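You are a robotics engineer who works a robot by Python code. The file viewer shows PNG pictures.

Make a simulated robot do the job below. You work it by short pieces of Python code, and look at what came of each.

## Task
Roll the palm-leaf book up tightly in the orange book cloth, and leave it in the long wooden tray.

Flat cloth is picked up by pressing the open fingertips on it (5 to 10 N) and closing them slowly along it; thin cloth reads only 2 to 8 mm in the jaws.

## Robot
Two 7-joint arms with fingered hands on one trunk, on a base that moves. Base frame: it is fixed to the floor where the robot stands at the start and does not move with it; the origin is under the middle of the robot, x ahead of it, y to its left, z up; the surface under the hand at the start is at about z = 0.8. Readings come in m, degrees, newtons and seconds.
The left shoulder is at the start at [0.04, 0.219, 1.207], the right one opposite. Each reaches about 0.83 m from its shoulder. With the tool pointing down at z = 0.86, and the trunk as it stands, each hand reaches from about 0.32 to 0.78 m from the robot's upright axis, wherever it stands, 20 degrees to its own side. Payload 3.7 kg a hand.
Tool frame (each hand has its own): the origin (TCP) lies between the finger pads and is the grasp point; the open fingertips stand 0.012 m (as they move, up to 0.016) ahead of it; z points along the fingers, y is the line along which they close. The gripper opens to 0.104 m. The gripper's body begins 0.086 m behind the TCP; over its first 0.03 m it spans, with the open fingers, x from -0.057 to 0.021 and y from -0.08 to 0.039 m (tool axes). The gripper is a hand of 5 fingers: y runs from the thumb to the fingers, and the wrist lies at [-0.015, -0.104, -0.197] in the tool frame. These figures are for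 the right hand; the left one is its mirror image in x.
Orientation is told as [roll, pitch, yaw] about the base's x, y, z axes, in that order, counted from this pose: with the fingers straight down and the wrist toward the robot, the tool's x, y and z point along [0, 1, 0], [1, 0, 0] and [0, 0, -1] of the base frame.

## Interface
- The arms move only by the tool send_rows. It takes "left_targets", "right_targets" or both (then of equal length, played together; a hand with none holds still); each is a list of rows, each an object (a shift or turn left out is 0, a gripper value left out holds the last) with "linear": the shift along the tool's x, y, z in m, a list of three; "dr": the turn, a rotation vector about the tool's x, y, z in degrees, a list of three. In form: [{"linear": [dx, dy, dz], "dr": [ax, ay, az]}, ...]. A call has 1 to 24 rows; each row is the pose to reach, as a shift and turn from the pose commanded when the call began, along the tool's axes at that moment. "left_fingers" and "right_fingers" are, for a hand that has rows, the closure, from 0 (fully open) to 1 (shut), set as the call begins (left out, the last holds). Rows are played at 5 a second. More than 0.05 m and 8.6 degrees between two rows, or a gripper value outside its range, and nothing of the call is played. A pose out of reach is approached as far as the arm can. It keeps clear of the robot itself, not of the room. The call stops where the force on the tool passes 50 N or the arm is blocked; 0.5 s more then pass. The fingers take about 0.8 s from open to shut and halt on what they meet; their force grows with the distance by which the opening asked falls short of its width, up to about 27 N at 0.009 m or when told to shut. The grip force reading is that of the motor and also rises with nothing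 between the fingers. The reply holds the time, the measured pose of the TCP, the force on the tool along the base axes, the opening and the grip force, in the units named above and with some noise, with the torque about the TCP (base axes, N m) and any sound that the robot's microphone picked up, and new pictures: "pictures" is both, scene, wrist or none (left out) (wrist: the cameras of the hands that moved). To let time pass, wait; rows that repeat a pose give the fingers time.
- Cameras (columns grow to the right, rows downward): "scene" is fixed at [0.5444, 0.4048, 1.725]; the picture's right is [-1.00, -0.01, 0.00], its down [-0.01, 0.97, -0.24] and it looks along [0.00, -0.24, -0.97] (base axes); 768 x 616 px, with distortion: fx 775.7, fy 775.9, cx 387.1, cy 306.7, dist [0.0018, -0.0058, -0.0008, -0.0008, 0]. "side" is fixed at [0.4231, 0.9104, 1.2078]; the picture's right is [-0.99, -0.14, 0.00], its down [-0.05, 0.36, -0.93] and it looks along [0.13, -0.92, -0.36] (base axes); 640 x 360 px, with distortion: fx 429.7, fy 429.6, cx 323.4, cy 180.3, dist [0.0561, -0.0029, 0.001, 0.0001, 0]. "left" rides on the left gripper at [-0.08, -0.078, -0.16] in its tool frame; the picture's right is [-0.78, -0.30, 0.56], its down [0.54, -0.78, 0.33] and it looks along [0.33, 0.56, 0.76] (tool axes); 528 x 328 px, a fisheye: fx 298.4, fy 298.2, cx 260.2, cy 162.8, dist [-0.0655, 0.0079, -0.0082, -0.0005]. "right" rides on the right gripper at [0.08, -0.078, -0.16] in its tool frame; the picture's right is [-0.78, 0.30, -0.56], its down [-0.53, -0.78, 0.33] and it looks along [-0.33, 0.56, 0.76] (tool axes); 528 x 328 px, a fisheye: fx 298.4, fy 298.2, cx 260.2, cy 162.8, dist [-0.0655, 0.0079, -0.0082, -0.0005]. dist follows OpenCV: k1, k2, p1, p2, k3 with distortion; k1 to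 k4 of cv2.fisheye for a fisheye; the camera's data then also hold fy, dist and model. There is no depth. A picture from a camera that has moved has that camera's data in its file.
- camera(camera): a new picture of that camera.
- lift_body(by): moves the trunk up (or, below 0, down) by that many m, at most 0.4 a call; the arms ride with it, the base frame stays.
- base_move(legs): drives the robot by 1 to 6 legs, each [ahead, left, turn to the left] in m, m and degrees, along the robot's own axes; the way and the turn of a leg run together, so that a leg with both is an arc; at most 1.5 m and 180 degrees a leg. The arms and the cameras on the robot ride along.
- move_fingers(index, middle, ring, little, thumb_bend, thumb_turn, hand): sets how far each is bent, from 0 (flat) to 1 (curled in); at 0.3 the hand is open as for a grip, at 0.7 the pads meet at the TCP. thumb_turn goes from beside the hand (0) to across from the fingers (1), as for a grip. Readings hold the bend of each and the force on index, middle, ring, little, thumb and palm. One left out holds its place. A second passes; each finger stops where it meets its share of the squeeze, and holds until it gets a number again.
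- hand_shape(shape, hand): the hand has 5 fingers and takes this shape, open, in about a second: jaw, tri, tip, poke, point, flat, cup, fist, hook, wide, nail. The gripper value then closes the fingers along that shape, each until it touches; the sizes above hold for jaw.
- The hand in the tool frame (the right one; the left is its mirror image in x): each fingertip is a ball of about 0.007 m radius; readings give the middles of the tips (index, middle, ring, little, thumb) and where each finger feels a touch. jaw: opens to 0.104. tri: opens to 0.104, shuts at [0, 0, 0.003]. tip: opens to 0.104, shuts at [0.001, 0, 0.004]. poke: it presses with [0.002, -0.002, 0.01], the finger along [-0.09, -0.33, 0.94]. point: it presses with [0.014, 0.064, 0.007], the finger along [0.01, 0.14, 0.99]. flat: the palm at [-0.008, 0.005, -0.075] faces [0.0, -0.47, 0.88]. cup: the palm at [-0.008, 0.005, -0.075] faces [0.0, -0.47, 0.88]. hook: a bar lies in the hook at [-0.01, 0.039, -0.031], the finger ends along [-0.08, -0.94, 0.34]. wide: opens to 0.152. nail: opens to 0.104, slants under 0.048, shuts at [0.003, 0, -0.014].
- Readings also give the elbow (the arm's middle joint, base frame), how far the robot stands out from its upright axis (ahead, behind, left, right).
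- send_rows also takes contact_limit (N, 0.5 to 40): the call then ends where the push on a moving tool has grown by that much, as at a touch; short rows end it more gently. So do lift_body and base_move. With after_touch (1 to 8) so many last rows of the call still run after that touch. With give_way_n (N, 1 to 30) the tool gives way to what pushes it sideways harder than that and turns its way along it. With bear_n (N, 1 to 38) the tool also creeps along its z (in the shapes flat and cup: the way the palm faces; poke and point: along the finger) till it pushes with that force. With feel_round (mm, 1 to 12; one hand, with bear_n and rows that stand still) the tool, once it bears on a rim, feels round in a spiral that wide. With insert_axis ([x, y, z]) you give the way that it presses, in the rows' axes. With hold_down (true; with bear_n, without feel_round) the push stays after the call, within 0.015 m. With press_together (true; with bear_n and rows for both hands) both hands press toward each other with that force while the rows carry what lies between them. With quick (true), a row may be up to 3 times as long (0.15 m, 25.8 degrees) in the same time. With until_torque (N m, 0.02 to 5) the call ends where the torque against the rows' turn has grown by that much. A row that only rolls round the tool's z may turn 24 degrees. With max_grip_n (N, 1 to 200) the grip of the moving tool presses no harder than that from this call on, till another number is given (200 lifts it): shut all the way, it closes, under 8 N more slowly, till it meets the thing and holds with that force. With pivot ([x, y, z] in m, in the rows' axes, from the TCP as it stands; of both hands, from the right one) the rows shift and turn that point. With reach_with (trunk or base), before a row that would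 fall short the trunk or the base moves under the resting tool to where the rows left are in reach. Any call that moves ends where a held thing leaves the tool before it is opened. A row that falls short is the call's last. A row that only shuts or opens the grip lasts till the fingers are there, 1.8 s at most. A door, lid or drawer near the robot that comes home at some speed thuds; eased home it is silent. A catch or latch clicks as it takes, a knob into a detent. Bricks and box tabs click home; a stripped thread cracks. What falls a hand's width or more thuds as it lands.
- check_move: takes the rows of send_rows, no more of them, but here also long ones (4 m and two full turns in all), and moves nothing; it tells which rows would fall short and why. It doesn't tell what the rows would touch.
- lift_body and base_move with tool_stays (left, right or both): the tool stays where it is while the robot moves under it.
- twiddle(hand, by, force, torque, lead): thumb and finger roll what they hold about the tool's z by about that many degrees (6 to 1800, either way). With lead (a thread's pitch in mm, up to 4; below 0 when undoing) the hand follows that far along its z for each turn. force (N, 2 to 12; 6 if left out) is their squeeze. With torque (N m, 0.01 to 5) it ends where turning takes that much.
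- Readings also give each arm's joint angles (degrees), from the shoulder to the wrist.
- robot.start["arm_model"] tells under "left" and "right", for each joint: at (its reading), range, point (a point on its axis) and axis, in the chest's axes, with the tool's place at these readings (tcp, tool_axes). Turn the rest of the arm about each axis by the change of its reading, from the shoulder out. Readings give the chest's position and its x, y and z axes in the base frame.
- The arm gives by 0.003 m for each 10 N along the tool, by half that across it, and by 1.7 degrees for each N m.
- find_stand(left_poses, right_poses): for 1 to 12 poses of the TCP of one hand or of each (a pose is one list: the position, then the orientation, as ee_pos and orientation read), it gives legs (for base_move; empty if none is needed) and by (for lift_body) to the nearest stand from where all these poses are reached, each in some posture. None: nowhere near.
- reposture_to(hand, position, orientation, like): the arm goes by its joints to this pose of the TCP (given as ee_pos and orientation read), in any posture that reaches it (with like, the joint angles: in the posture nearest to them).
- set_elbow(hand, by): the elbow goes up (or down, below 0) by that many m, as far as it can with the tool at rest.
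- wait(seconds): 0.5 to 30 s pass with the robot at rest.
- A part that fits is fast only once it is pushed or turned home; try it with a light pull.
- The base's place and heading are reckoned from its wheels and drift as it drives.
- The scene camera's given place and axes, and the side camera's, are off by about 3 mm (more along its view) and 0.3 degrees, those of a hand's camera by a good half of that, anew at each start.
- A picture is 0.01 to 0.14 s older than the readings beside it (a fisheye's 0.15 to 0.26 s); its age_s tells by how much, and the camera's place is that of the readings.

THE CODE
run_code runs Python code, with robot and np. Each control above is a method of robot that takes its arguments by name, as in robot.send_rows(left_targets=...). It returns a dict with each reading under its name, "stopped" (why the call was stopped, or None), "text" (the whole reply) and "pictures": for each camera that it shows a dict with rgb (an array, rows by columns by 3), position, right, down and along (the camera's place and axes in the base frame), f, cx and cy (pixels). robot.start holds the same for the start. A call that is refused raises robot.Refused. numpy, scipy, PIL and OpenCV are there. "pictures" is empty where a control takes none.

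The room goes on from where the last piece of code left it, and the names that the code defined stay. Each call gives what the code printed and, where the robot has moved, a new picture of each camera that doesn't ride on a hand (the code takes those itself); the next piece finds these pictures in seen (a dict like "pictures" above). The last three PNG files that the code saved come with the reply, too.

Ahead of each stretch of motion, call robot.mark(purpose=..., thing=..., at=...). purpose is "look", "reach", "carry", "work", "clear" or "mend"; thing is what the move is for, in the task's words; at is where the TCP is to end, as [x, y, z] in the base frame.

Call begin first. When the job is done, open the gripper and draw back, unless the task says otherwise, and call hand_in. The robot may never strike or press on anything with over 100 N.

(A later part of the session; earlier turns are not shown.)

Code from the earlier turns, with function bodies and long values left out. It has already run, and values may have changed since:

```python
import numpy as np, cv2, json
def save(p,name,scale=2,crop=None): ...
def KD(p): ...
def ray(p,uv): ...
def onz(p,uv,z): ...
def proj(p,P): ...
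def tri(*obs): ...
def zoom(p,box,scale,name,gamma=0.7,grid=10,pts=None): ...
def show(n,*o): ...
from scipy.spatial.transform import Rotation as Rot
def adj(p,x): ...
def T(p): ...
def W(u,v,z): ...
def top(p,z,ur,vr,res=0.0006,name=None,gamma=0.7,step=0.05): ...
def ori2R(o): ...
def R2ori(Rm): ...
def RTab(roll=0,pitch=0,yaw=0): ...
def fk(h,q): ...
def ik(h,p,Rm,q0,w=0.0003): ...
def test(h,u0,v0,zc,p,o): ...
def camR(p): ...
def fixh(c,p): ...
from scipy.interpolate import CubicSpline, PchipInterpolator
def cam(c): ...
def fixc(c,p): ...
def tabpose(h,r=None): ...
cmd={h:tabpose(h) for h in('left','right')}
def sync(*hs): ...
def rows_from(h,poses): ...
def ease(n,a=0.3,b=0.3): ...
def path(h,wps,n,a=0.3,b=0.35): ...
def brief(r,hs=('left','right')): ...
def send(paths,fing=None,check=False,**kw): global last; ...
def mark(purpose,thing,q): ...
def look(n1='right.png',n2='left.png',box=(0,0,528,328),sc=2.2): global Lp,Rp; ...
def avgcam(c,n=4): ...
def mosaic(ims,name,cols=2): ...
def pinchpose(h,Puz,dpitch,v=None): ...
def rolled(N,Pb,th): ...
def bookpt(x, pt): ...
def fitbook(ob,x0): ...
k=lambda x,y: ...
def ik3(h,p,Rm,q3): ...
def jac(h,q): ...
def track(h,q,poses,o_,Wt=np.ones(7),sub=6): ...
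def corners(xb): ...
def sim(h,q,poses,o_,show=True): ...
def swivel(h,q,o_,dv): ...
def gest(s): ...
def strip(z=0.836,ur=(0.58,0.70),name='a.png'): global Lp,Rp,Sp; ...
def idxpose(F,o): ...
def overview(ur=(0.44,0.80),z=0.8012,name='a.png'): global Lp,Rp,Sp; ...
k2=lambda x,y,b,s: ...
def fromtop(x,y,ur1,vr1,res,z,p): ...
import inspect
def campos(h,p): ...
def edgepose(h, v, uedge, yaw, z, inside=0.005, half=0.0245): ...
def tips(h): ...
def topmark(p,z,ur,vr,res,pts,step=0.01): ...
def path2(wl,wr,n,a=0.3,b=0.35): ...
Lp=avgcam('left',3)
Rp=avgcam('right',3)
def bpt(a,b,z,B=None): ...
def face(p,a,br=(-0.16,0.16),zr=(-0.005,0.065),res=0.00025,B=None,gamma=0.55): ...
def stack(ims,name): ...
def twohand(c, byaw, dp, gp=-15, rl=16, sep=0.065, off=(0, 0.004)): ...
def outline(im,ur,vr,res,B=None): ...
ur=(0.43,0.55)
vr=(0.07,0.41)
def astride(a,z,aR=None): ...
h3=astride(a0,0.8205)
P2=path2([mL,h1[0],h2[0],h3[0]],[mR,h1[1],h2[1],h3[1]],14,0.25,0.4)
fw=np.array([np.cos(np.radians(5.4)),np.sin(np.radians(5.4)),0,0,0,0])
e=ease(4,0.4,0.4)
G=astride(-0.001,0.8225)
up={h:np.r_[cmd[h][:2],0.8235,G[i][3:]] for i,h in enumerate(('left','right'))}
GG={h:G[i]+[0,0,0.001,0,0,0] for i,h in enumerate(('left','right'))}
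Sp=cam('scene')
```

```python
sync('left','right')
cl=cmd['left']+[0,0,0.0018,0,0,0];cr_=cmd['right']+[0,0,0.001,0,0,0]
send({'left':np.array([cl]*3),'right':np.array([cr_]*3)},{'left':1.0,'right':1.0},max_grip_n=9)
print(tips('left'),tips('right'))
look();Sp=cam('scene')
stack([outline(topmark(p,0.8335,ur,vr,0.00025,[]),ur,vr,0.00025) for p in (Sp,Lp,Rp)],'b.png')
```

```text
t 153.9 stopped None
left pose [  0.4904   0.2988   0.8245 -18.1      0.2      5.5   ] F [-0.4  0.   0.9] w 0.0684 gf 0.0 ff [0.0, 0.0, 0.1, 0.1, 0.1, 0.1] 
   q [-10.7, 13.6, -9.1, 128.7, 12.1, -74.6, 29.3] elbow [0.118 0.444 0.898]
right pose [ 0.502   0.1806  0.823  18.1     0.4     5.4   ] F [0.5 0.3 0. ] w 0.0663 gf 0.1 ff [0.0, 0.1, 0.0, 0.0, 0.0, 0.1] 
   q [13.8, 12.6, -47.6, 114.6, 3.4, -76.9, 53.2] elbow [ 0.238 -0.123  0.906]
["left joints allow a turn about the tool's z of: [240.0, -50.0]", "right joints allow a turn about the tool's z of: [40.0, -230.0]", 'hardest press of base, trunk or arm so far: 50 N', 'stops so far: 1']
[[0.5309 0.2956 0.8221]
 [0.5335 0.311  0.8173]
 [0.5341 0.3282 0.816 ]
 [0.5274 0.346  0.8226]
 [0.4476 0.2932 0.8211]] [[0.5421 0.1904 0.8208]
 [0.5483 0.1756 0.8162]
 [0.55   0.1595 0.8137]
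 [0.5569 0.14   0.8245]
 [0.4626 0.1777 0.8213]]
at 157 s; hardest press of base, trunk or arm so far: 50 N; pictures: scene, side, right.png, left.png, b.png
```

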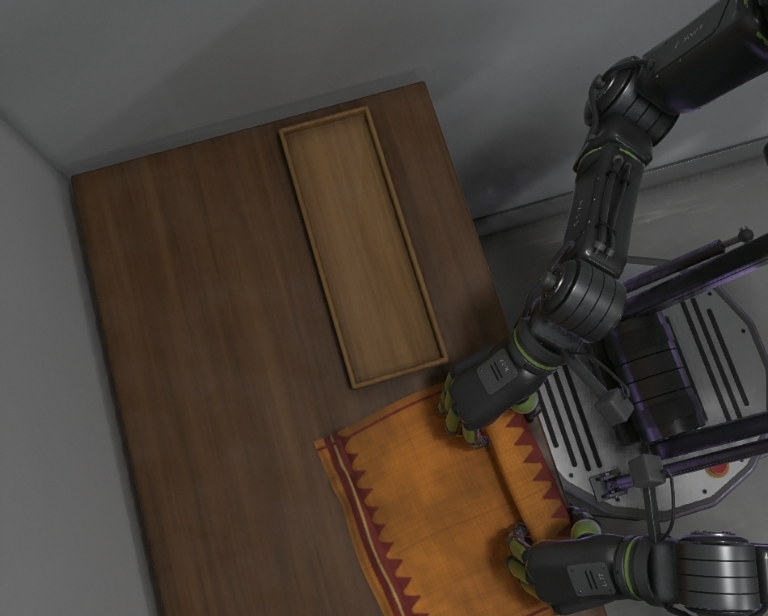

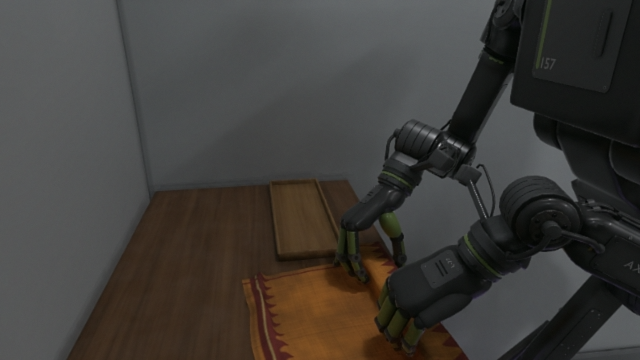

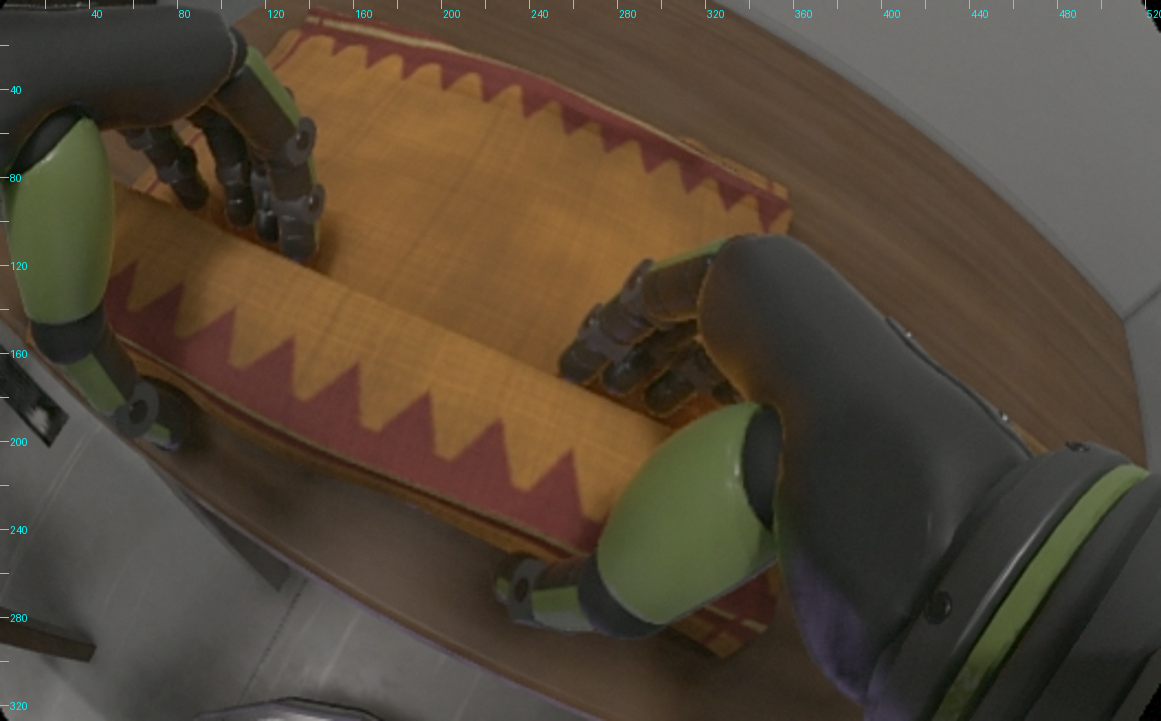

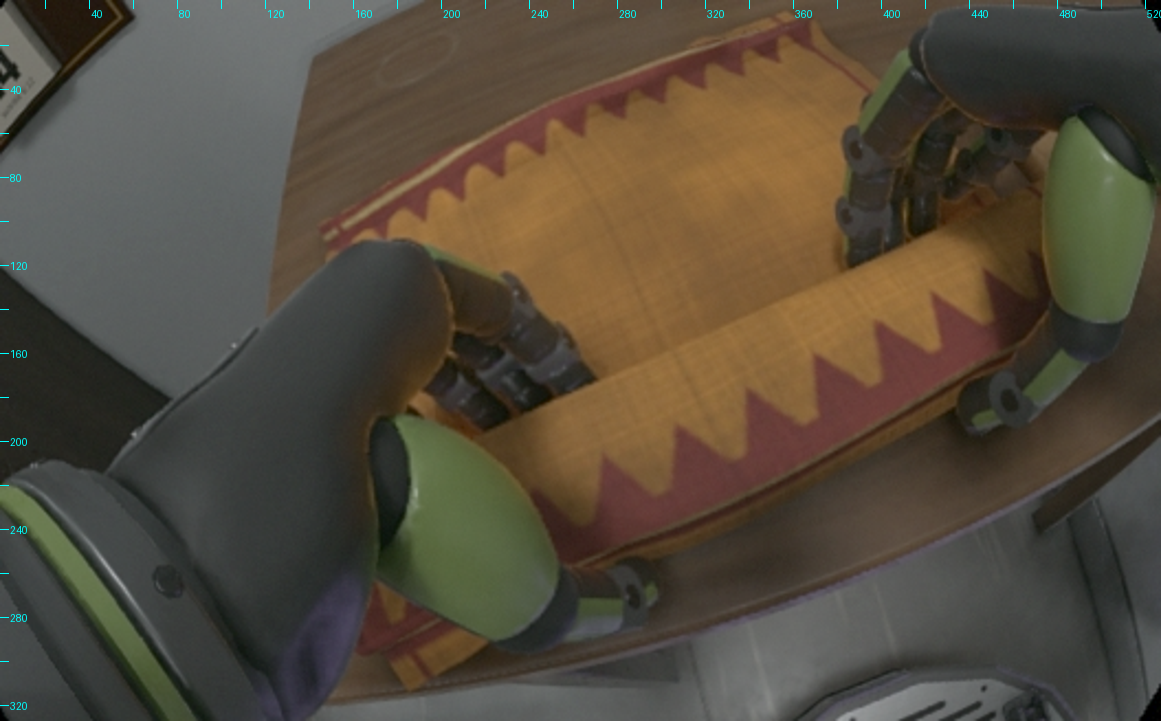

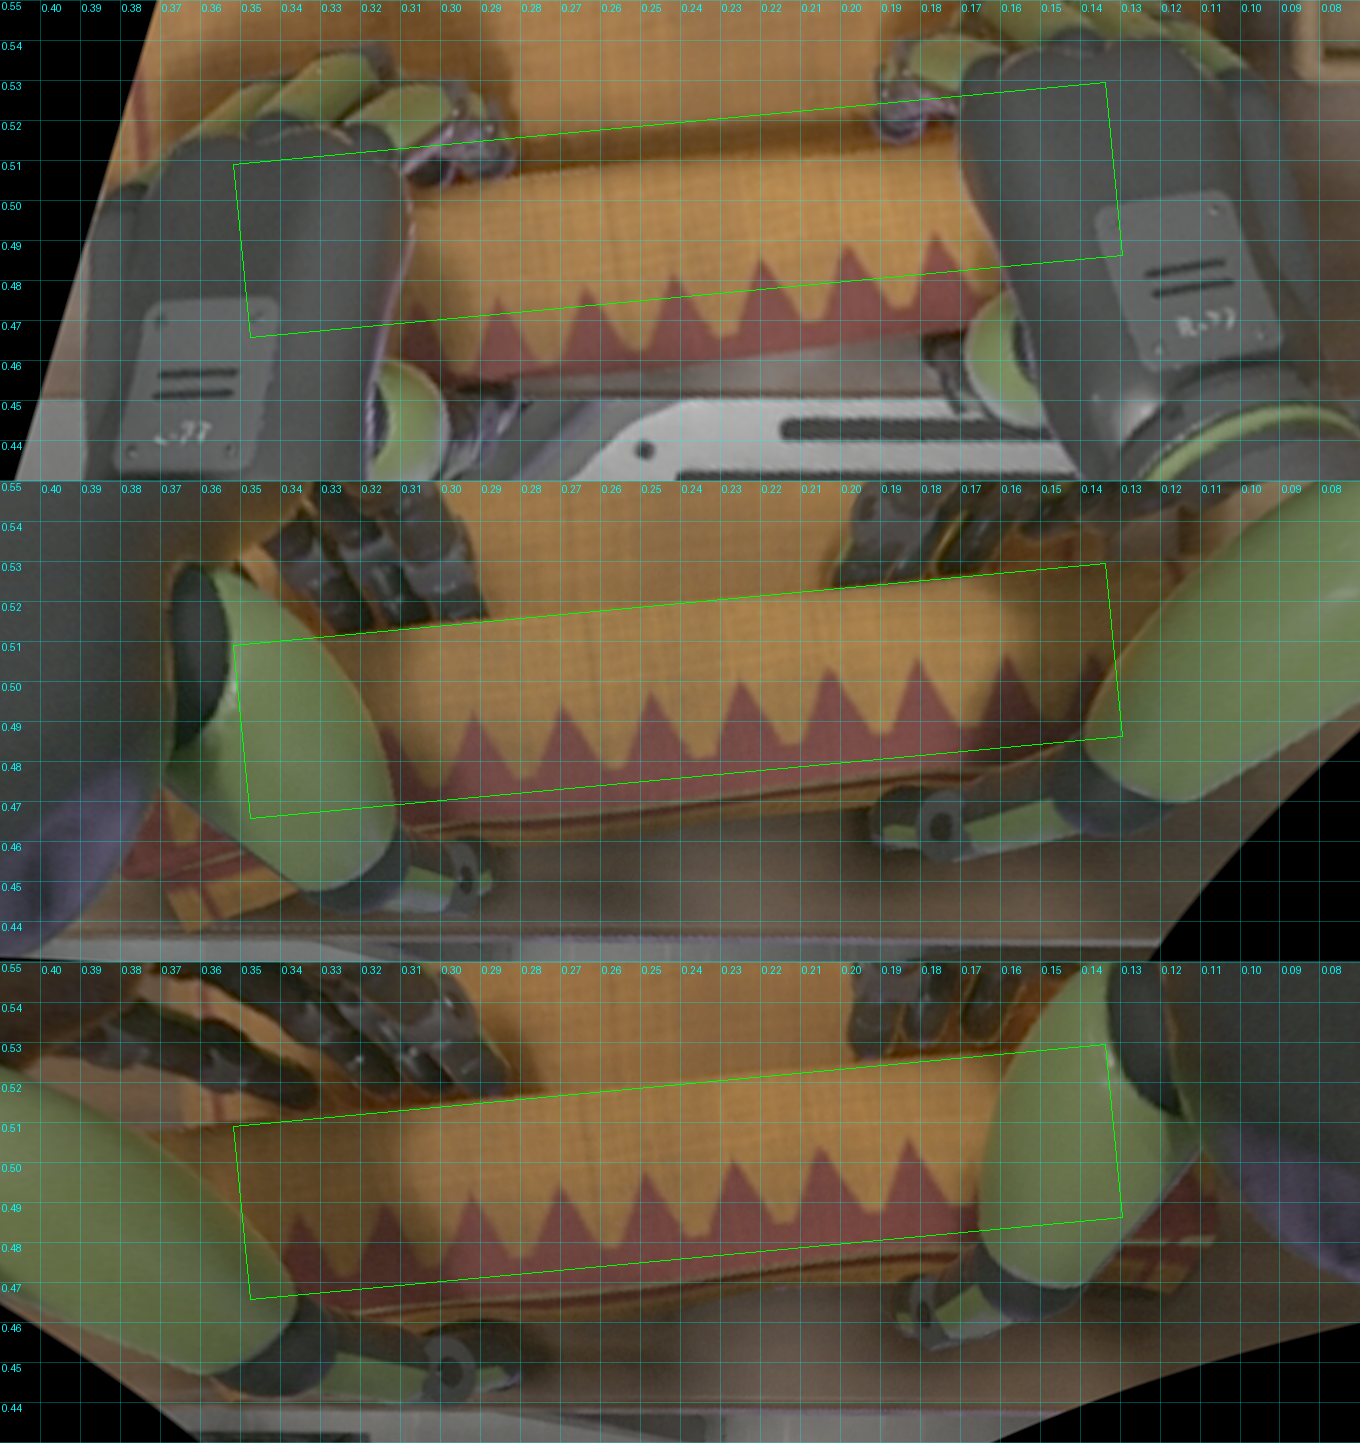

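```python
last=robot.wait(seconds=0.5);brief(last,['left','right'])
print(tips('left'),tips('right'),last['left_fingertips'],last['right_fingertips'],last['left_bend'],last['right_bend'])
look();Sp=cam('scene')
stack([outline(topmark(p,0.8335,ur,vr,0.00025,[]),ur,vr,0.00025) for p in (Sp,Lp,Rp)],'b.png')
```

```text
t 157.1 stopped None
left pose [  0.4892   0.2984   0.8241 -17.9      0.5      5.    ] F [-0.7  0.   1.6] w 0.0395 gf 9.1 ff [0.1, 0.1, 0.3, 0.1, 0.8, 0.0] 
   q [-10.5, 13.9, -9.1, 128.6, 12.7, -75.1, 29.0] elbow [0.118 0.441 0.902]
right pose [ 0.5021  0.1805  0.823  18.      0.4     5.3   ] F [ 0.5 -0.9  0. ] w 0.0407 gf 8.6 ff [0.6, 0.1, 0.4, 0.0, 0.6, 0.1] 
   q [13.9, 12.6, -47.7, 114.6, 3.5, -76.8, 53.0] elbow [ 0.236 -0.121  0.908]
['hardest press of base, trunk or arm so far: 50 N', 'stops so far: 1']
[[0.504  0.2919 0.8225]
 [0.5034 0.3091 0.8166]
 [0.5006 0.3264 0.814 ]
 [0.4993 0.3438 0.8225]
 [0.4443 0.2939 0.8214]] [[0.514  0.1892 0.8203]
 [0.5163 0.1726 0.816 ]
 [0.5175 0.1553 0.8119]
 [0.5493 0.1398 0.8217]
 [0.4561 0.1766 0.8198]] [[-0.0069, 0.0142, 0.0038], [0.0112, 0.0152, 0.0041], [0.0286, 0.0139, 0.0012], [0.0426, 0.0141, -0.0122], [0.0004, -0.0451, 0.0031]] [[0.0064, 0.0127, 0.0048], [-0.0108, 0.0135, 0.0037], [-0.0286, 0.0131, 0.0023], [-0.043, 0.0432, -0.0129], [-0.0007, -0.0461, 0.0035]] [0.64, 0.64, 0.64, 0.66, 0.48, 1.0] [0.65, 0.65, 0.65, 0.44, 0.45, 0.99]
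at 157 s; hardest press of base, trunk or arm so far: 50 N; pictures: scene, side, right.png, left.png, b.png
```

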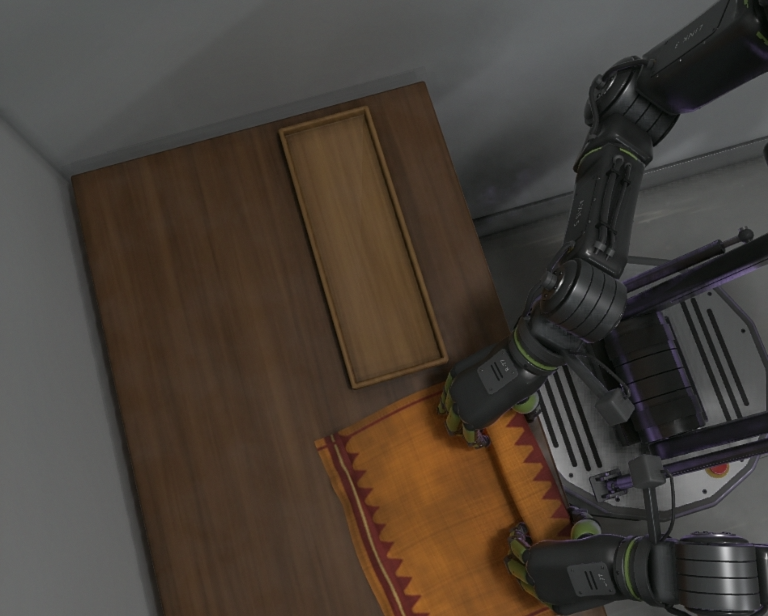

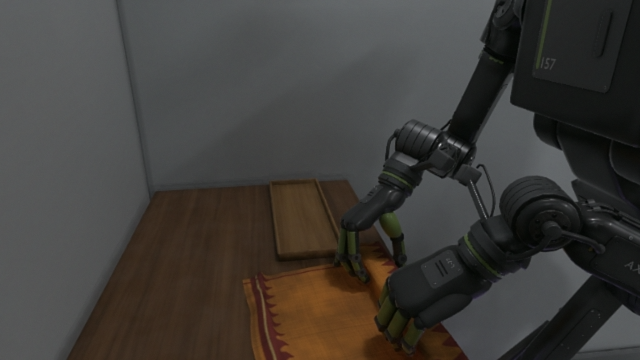

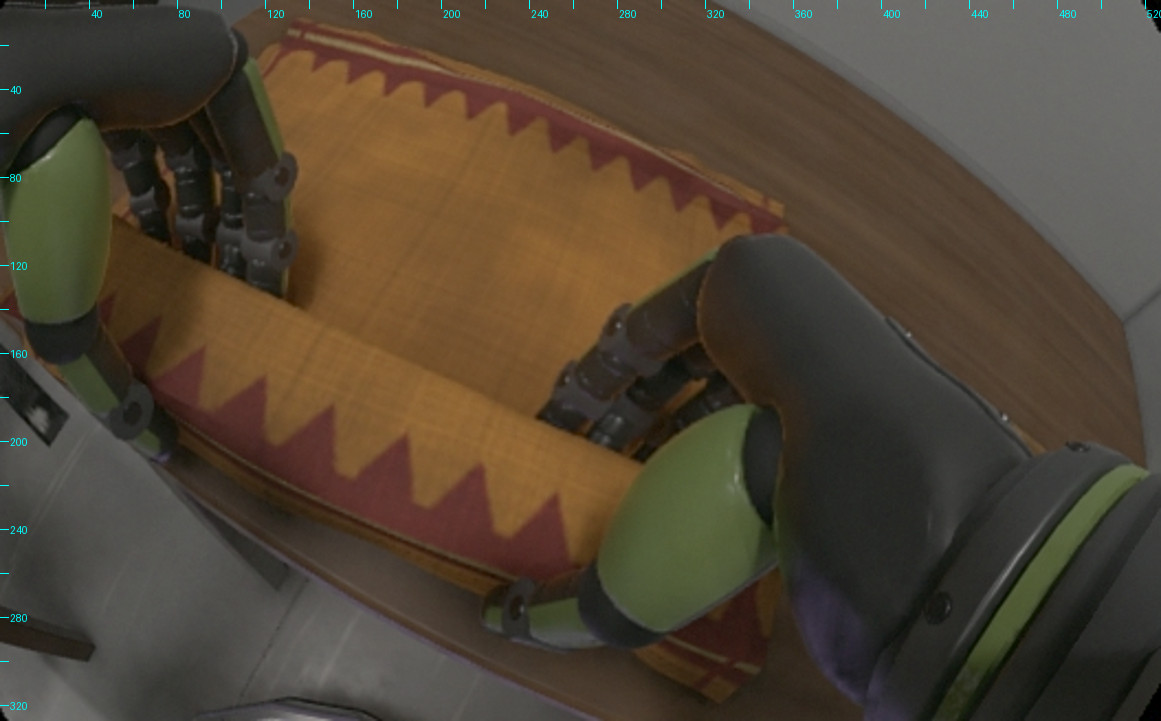

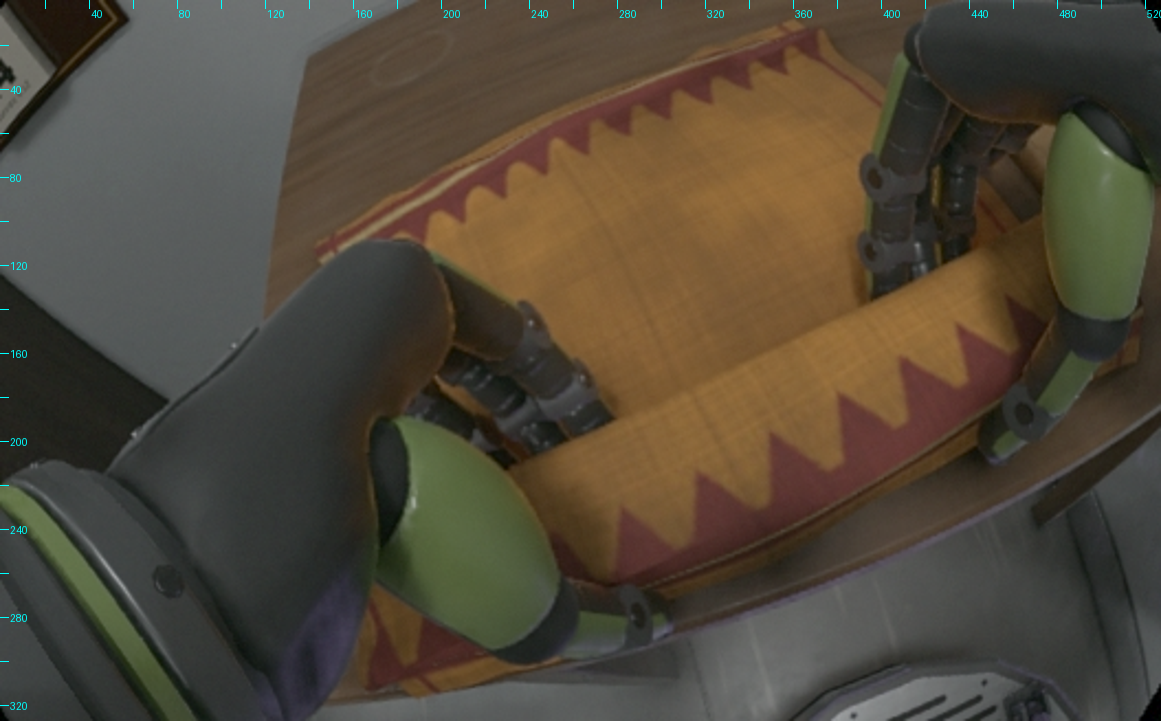

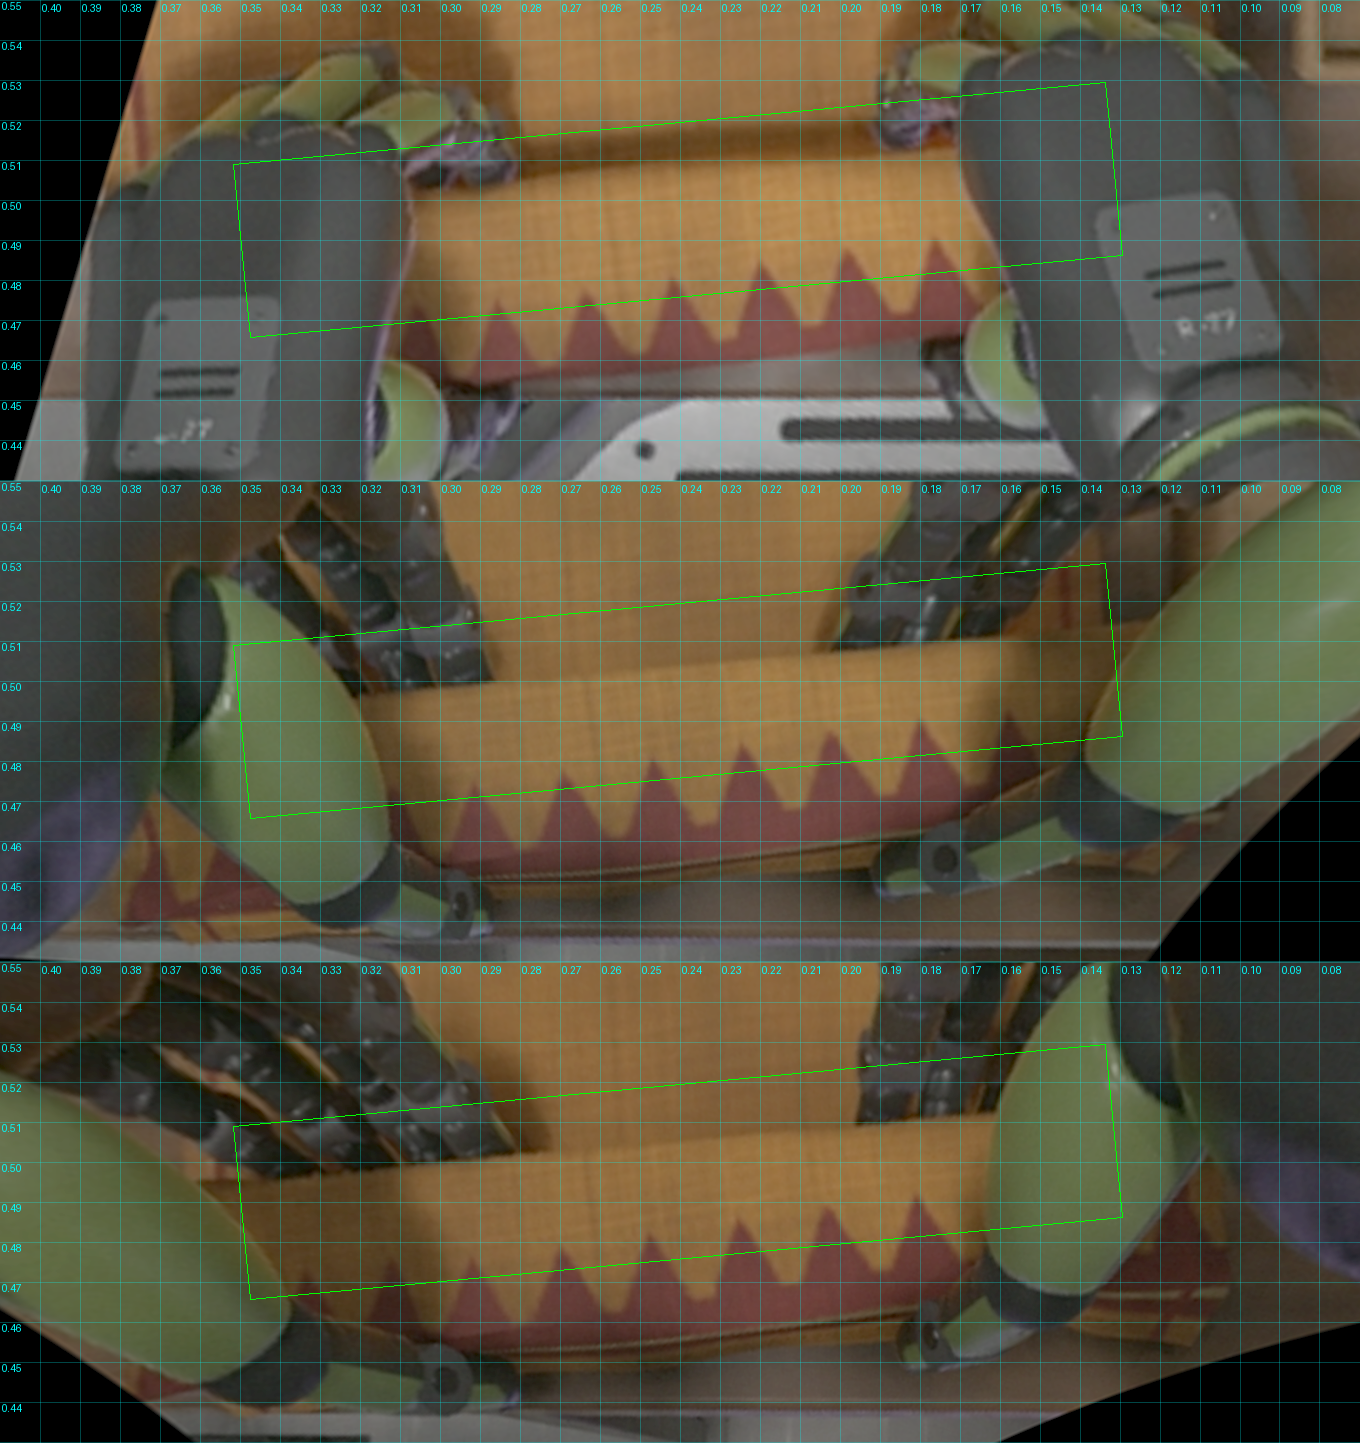

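```python
sync('left','right')
Cb=np.array([0.4815,0.239,0.8164]);Yb=5.6
Rb0=Rot.from_euler('ZY',[Yb,0],degrees=True).as_matrix()
REL={h:(Rb0.T@(cmd[h][:3]-Cb),Rb0.T@ori2R(cmd[h][3:])) for h in ('left','right')}
def held(c,yaw,dp):
    Rb=Rot.from_euler('ZY',[yaw,dp],degrees=True).as_matrix()
    return {h:np.r_[np.array(c)+Rb@REL[h][0],R2ori(Rb@REL[h][1])] for h in REL}
def bookpath(wps,n,a,b):
    Pts=np.array(wps,float);wt=np.array([1,1,1,.001,.001])
    d=np.linalg.norm(np.diff(Pts,axis=0)*wt,axis=1)+1e-6;s=np.r_[0,np.cumsum(d)];s/=s[-1]
    f=PchipInterpolator(s,Pts,axis=0);Q=f(ease(n,a,b))
    ps=[held(q[:3],q[3],q[4]) for q in Q]
    return {h:np.array([p[h] for p in ps]) for h in REL},Q
wp=[[*Cb,Yb,0],[0.4835,0.2395,0.845,Yb,0],[0.512,0.242,0.93,5.3,-7],[0.545,0.244,1.016,5,-14]]
P2,Q=bookpath(wp,17,0.35,0.4)
o_=T(last['chest position'])
oL=track('left',last['left_joint angles'],P2['left'],o_);oR=track('right',last['right_joint angles'],P2['right'],o_)
for q,u_,v_ in list(zip(Q,oL,oR))[::2]: print(np.round(q,3),np.round(u_[0]),np.round(u_[1],3),np.round(v_[0]),np.round(v_[1],3))
send(P2,check=True)
```

```text
[0.482 0.239 0.817 5.6   0.   ] [-10.  14.  -9. 128.  13. -75.  29.] [0.118 0.443 0.902] [ 14.  13. -48. 115.   3. -77.  53.] [ 0.24  -0.124  0.908]
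[0.482 0.239 0.831 5.6   0.   ] [ -9.  14.  -9. 130.  14. -78.  29.] [0.125 0.443 0.902] [ 15.  12. -47. 116.   4. -80.  53.] [ 0.246 -0.122  0.909]
[ 0.486  0.24   0.86   5.583 -0.386] [ -5.  14.  -9. 133.  15. -84.  30.] [0.144 0.444 0.901] [ 17.  11. -46. 119.   5. -85.  53.] [ 0.26  -0.115  0.912]
[ 0.498  0.241  0.895  5.455 -3.393] [ -1.  14.  -8. 136.  15. -88.  31.] [0.168 0.444 0.901] [ 21.  10. -45. 122.   5. -88.  52.] [ 0.277 -0.108  0.918]
[ 0.512  0.242  0.93   5.301 -6.982] [  4.  14.  -8. 138.  16. -92.  31.] [0.195 0.444 0.904] [ 24.   8. -45. 123.   5. -91.  52.] [ 0.296 -0.101  0.926]
[ 0.525  0.243  0.964  5.179 -9.814] [ 10.  14.  -8. 139.  17. -96.  31.] [0.226 0.443 0.909] [ 28.   7. -43. 124.   5. -94.  51.] [ 0.317 -0.092  0.937]
[  0.536   0.244   0.994   5.075 -12.245] [  16.   14.   -7.  140.   18. -100.   32.] [0.255 0.442 0.918] [ 32.   5. -42. 124.   6. -96.  50.] [ 0.335 -0.084  0.948]
[  0.543   0.244   1.012   5.014 -13.663] [  19.   14.   -7.  139.   18. -101.   32.] [0.272 0.441 0.924] [ 35.   4. -41. 124.   6. -98.  50.] [ 0.346 -0.08   0.956]
[  0.545   0.244   1.016   5.    -14.   ] [  20.   14.   -7.  139.   18. -102.   32.] [0.276 0.441 0.926] [ 35.   4. -41. 124.   6. -98.  50.] [ 0.348 -0.079  0.958]
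left max step 0.019145722202551244 1.9135229017426605
right max step 0.019141031229670723 1.9134940524583572
every row is in reach
left fingertips at the last pose, as now bent (base frame): [[0.452, 0.455, 1.028], [0.447, 0.471, 1.023], [0.44, 0.486, 1.02], [0.431, 0.502, 1.028], [0.395, 0.439, 1.013]]
right fingertips at the last pose, as now bent (base frame): [[0.491, 0.358, 1.026], [0.499, 0.343, 1.022], [0.505, 0.328, 1.019], [0.538, 0.32, 1.035], [0.441, 0.33, 1.013]]
at 157 s; hardest press of base, trunk or arm so far: 50 N; pictures: scene, side
```

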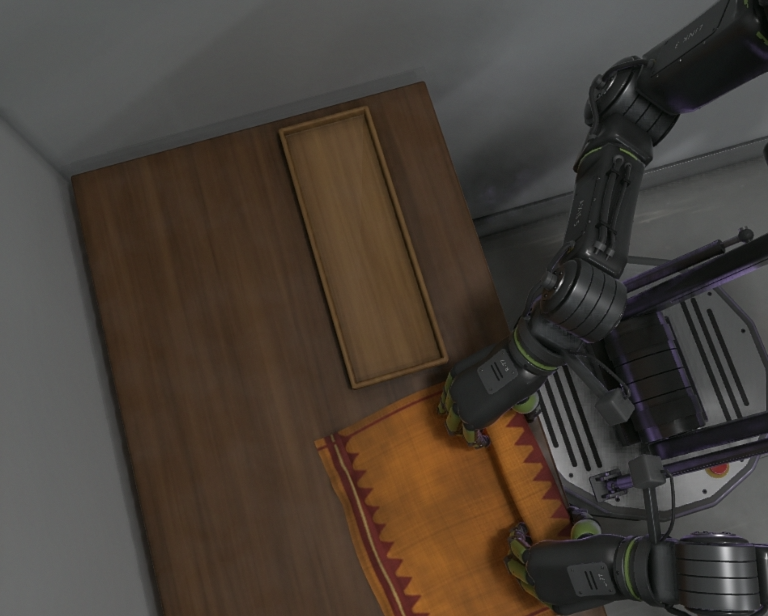

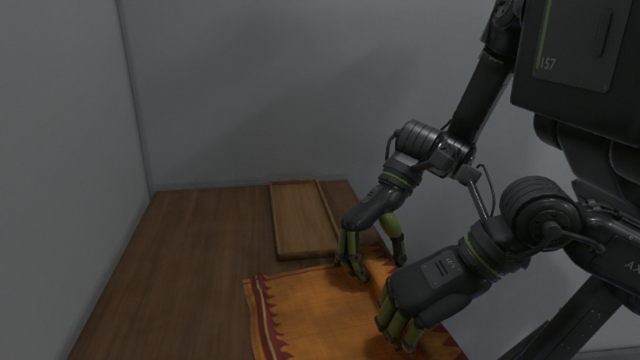

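```python
mark('work','palm-leaf book',P2['left'][-1])
send(P2)
print(last['left_fingertips'],last['right_fingertips'])
look();zoom(cam('side'),(220,80,520,360),3.5,'c.png',0.55)
```

```text
t 161.0 stopped None
left pose [  0.5525   0.3048   1.0263 -17.8    -13.3      4.8   ] F [ 0.5  1.  -0.8] w 0.0353 gf 9.1 ff [0.4, 0.3, 0.3, 0.0, 1.6, 0.1] 
   q [20.0, 13.5, -6.9, 140.1, 17.6, -102.8, 32.1] elbow [0.28  0.44  0.924]
right pose [  0.5649   0.1852   1.0251  18.3    -13.6      4.6   ] F [-0.7  0.  -0.6] w 0.0404 gf 8.4 ff [0.5, 0.0, 0.4, 0.0, 0.5, 0.1] 
   q [44.8, 12.8, -50.4, 124.3, 14.6, -95.3, 63.1] elbow [ 0.377 -0.124  0.995]
["left joints allow a turn about the tool's z of: [250.0, -20.0]", "right joints allow a turn about the tool's z of: [30.0, -240.0]", 'hardest press of base, trunk or arm so far: 50 N', 'stops so far: 1']
[[-0.0069, 0.0142, 0.0038], [0.0103, 0.0152, 0.005], [0.0286, 0.0139, 0.0012], [0.0421, 0.0141, -0.0126], [0.0002, -0.0439, 0.0037]] [[0.0064, 0.0127, 0.0048], [-0.0108, 0.0135, 0.0037], [-0.0286, 0.0131, 0.0023], [-0.043, 0.0432, -0.0129], [-0.0007, -0.0461, 0.0035]]
at 162 s; hardest press of base, trunk or arm so far: 50 N; pictures: scene, side, right.png, left.png, c.png
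```

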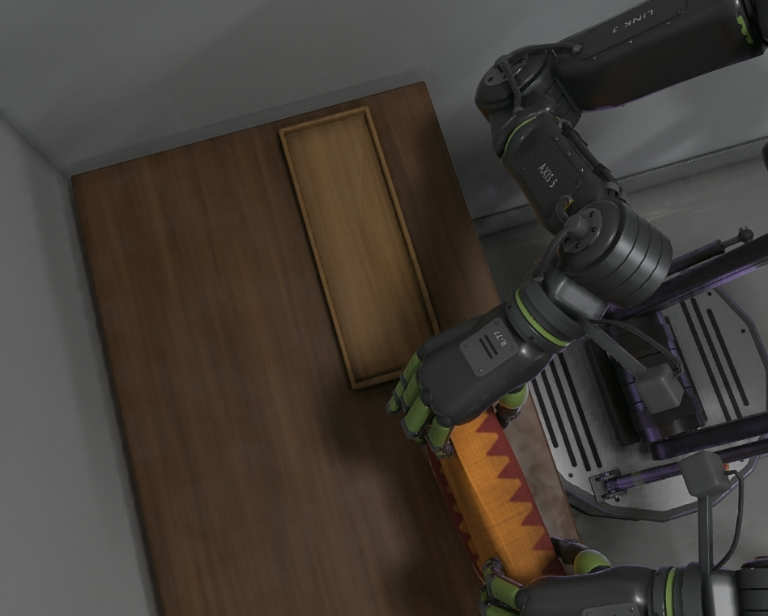

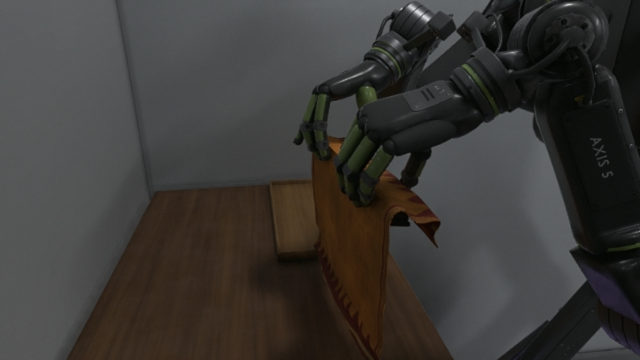

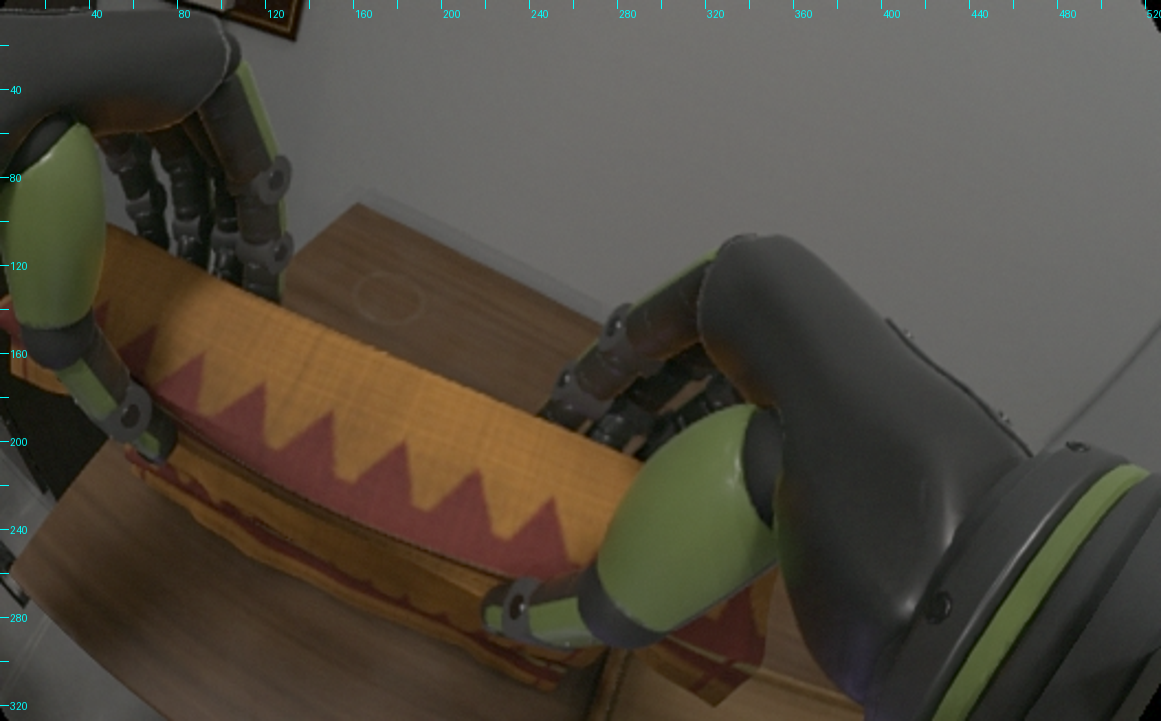

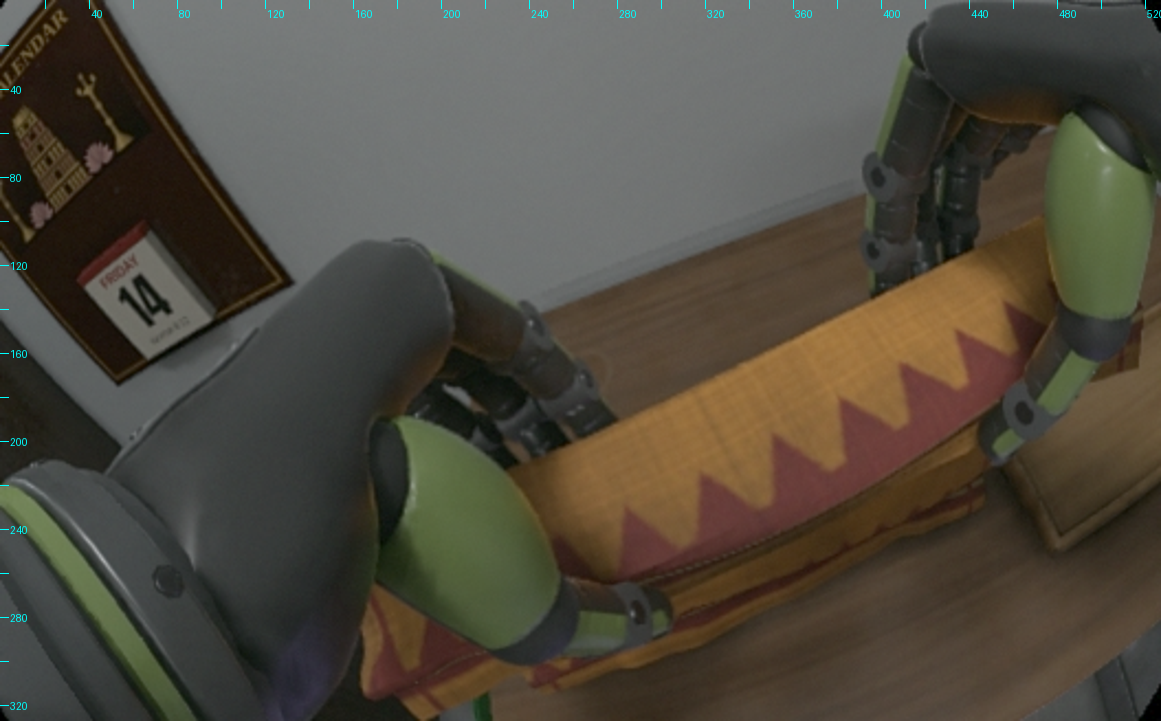

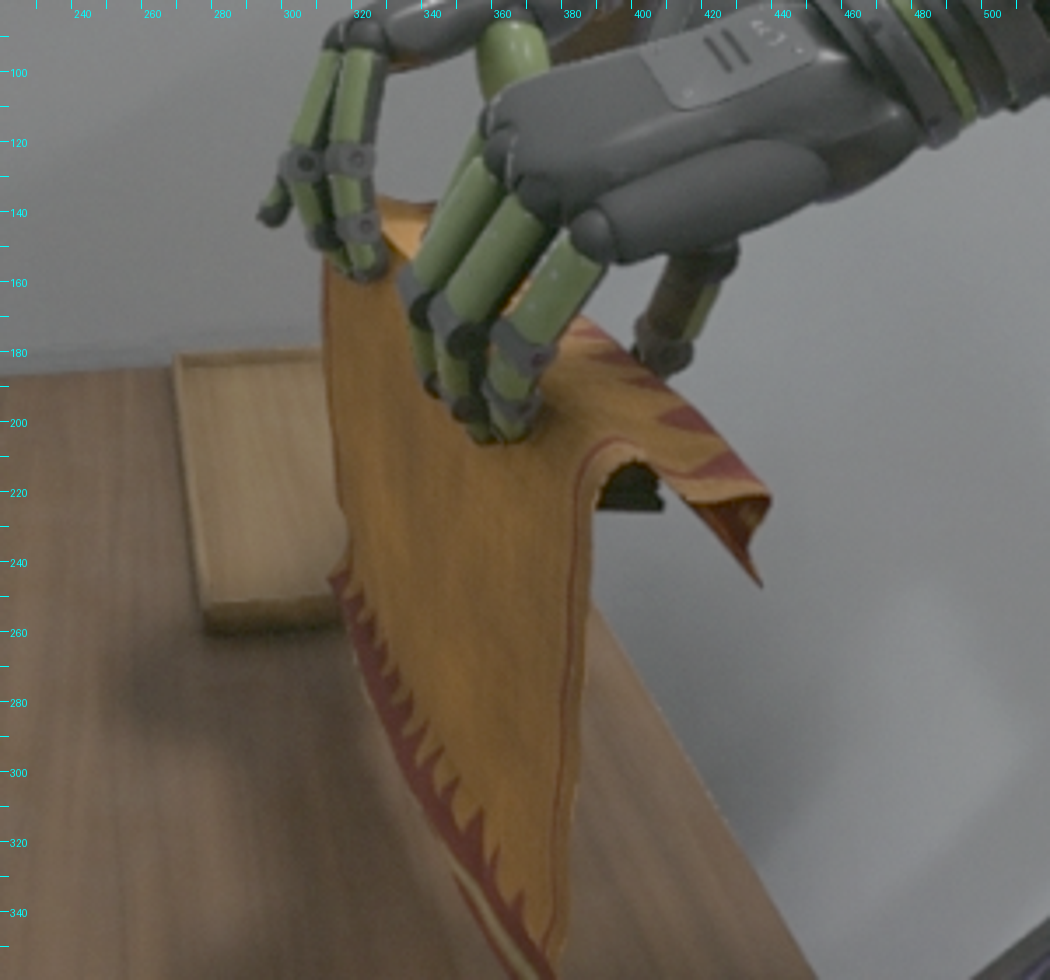

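```python
zoom(Lp,(220,190,470,328),4.5,'a.png',0.5);zoom(Rp,(40,180,290,328),4.5,'b.png',0.5)
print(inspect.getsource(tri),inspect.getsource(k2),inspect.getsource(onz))
```

```text
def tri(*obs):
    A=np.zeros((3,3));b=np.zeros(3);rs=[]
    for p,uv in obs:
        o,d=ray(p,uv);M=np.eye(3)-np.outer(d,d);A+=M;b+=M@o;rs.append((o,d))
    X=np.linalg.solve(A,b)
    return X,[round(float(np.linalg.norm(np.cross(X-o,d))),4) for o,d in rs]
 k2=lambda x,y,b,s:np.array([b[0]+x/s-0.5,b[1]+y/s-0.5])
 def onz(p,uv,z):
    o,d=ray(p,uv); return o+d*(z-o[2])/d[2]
at 162 s; hardest press of base, trunk or arm so far: 50 N; pictures: a.png, b.png
```

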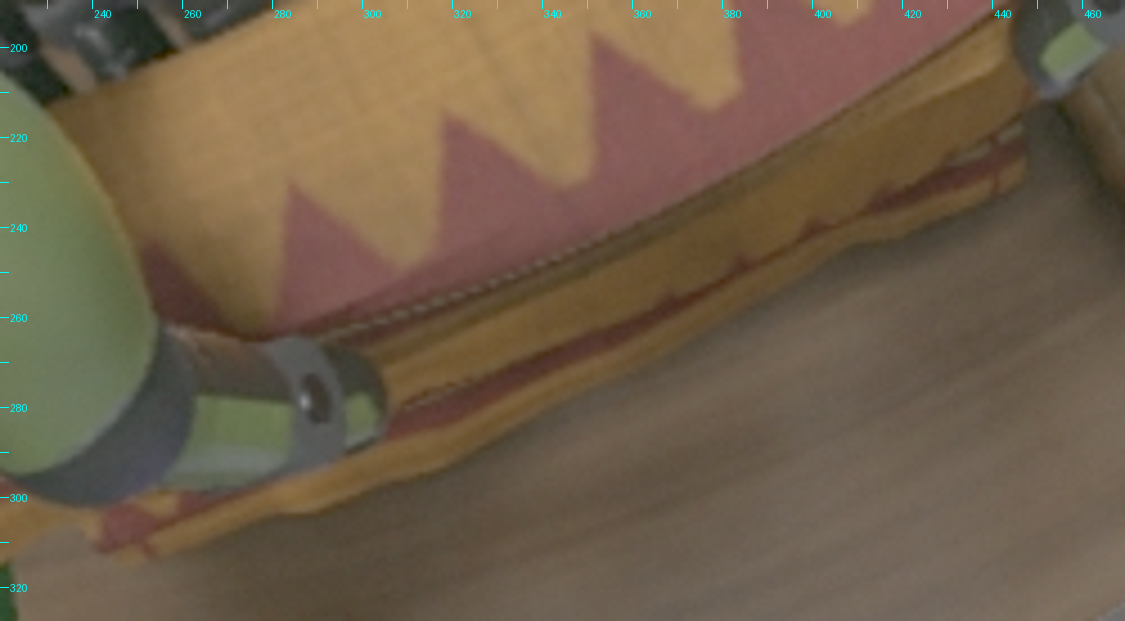

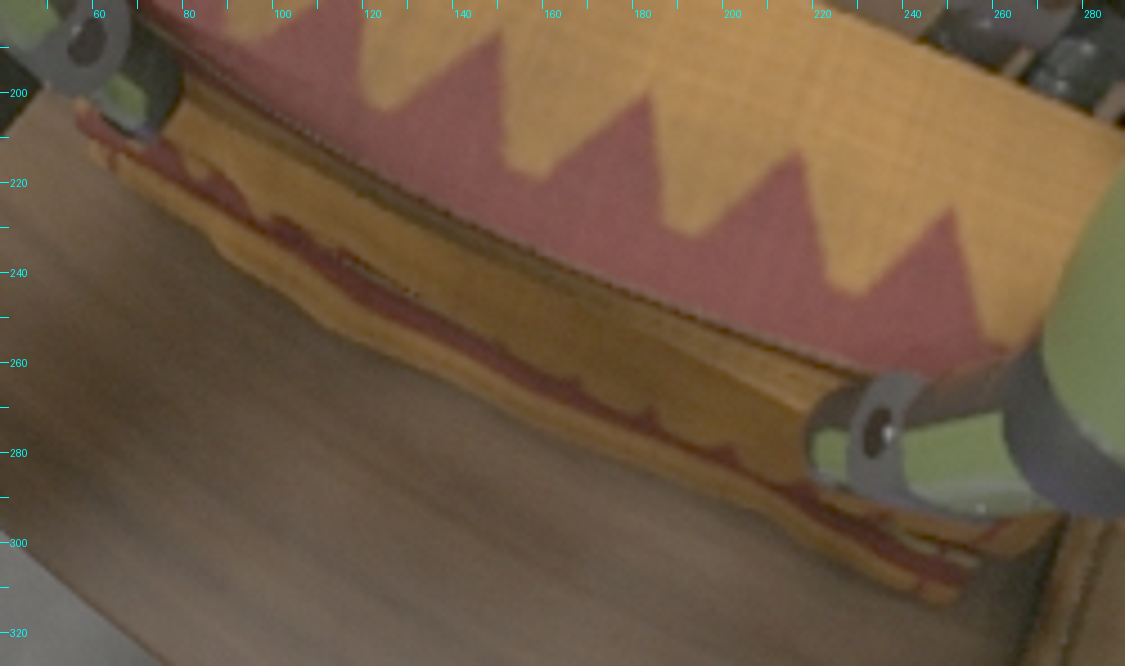

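```python
for a,b in (((995,193),(918,600)),((153,556),(116,172)),((848,244),(775,515)),((320,512),(225,255))):
    X,e_=tri((Lp,k2(*a,(220,190),4.5)),(Rp,k2(*b,(40,180),4.5)));print(np.round(T(X),4),e_)
print(tabpose('left')-P2['left'][-1],tabpose('right')-P2['right'][-1])
```

```text
[0.5747 0.1276 0.8176] [0.0018, 0.0018]
[0.5581 0.3938 0.8277] [0.0014, 0.0014]
[0.585  0.1741 0.8071] [0.0018, 0.0018]
[0.5504 0.3385 0.8512] [0.001, 0.001]
[ 0.0015  0.0016 -0.0004 -0.0493  0.1992  0.417 ] [ 0.002   0.0001 -0.0009  0.2253 -0.0002 -0.0914]
at 162 s; hardest press of base, trunk or arm so far: 50 N; pictures: none, as the robot has not moved
```

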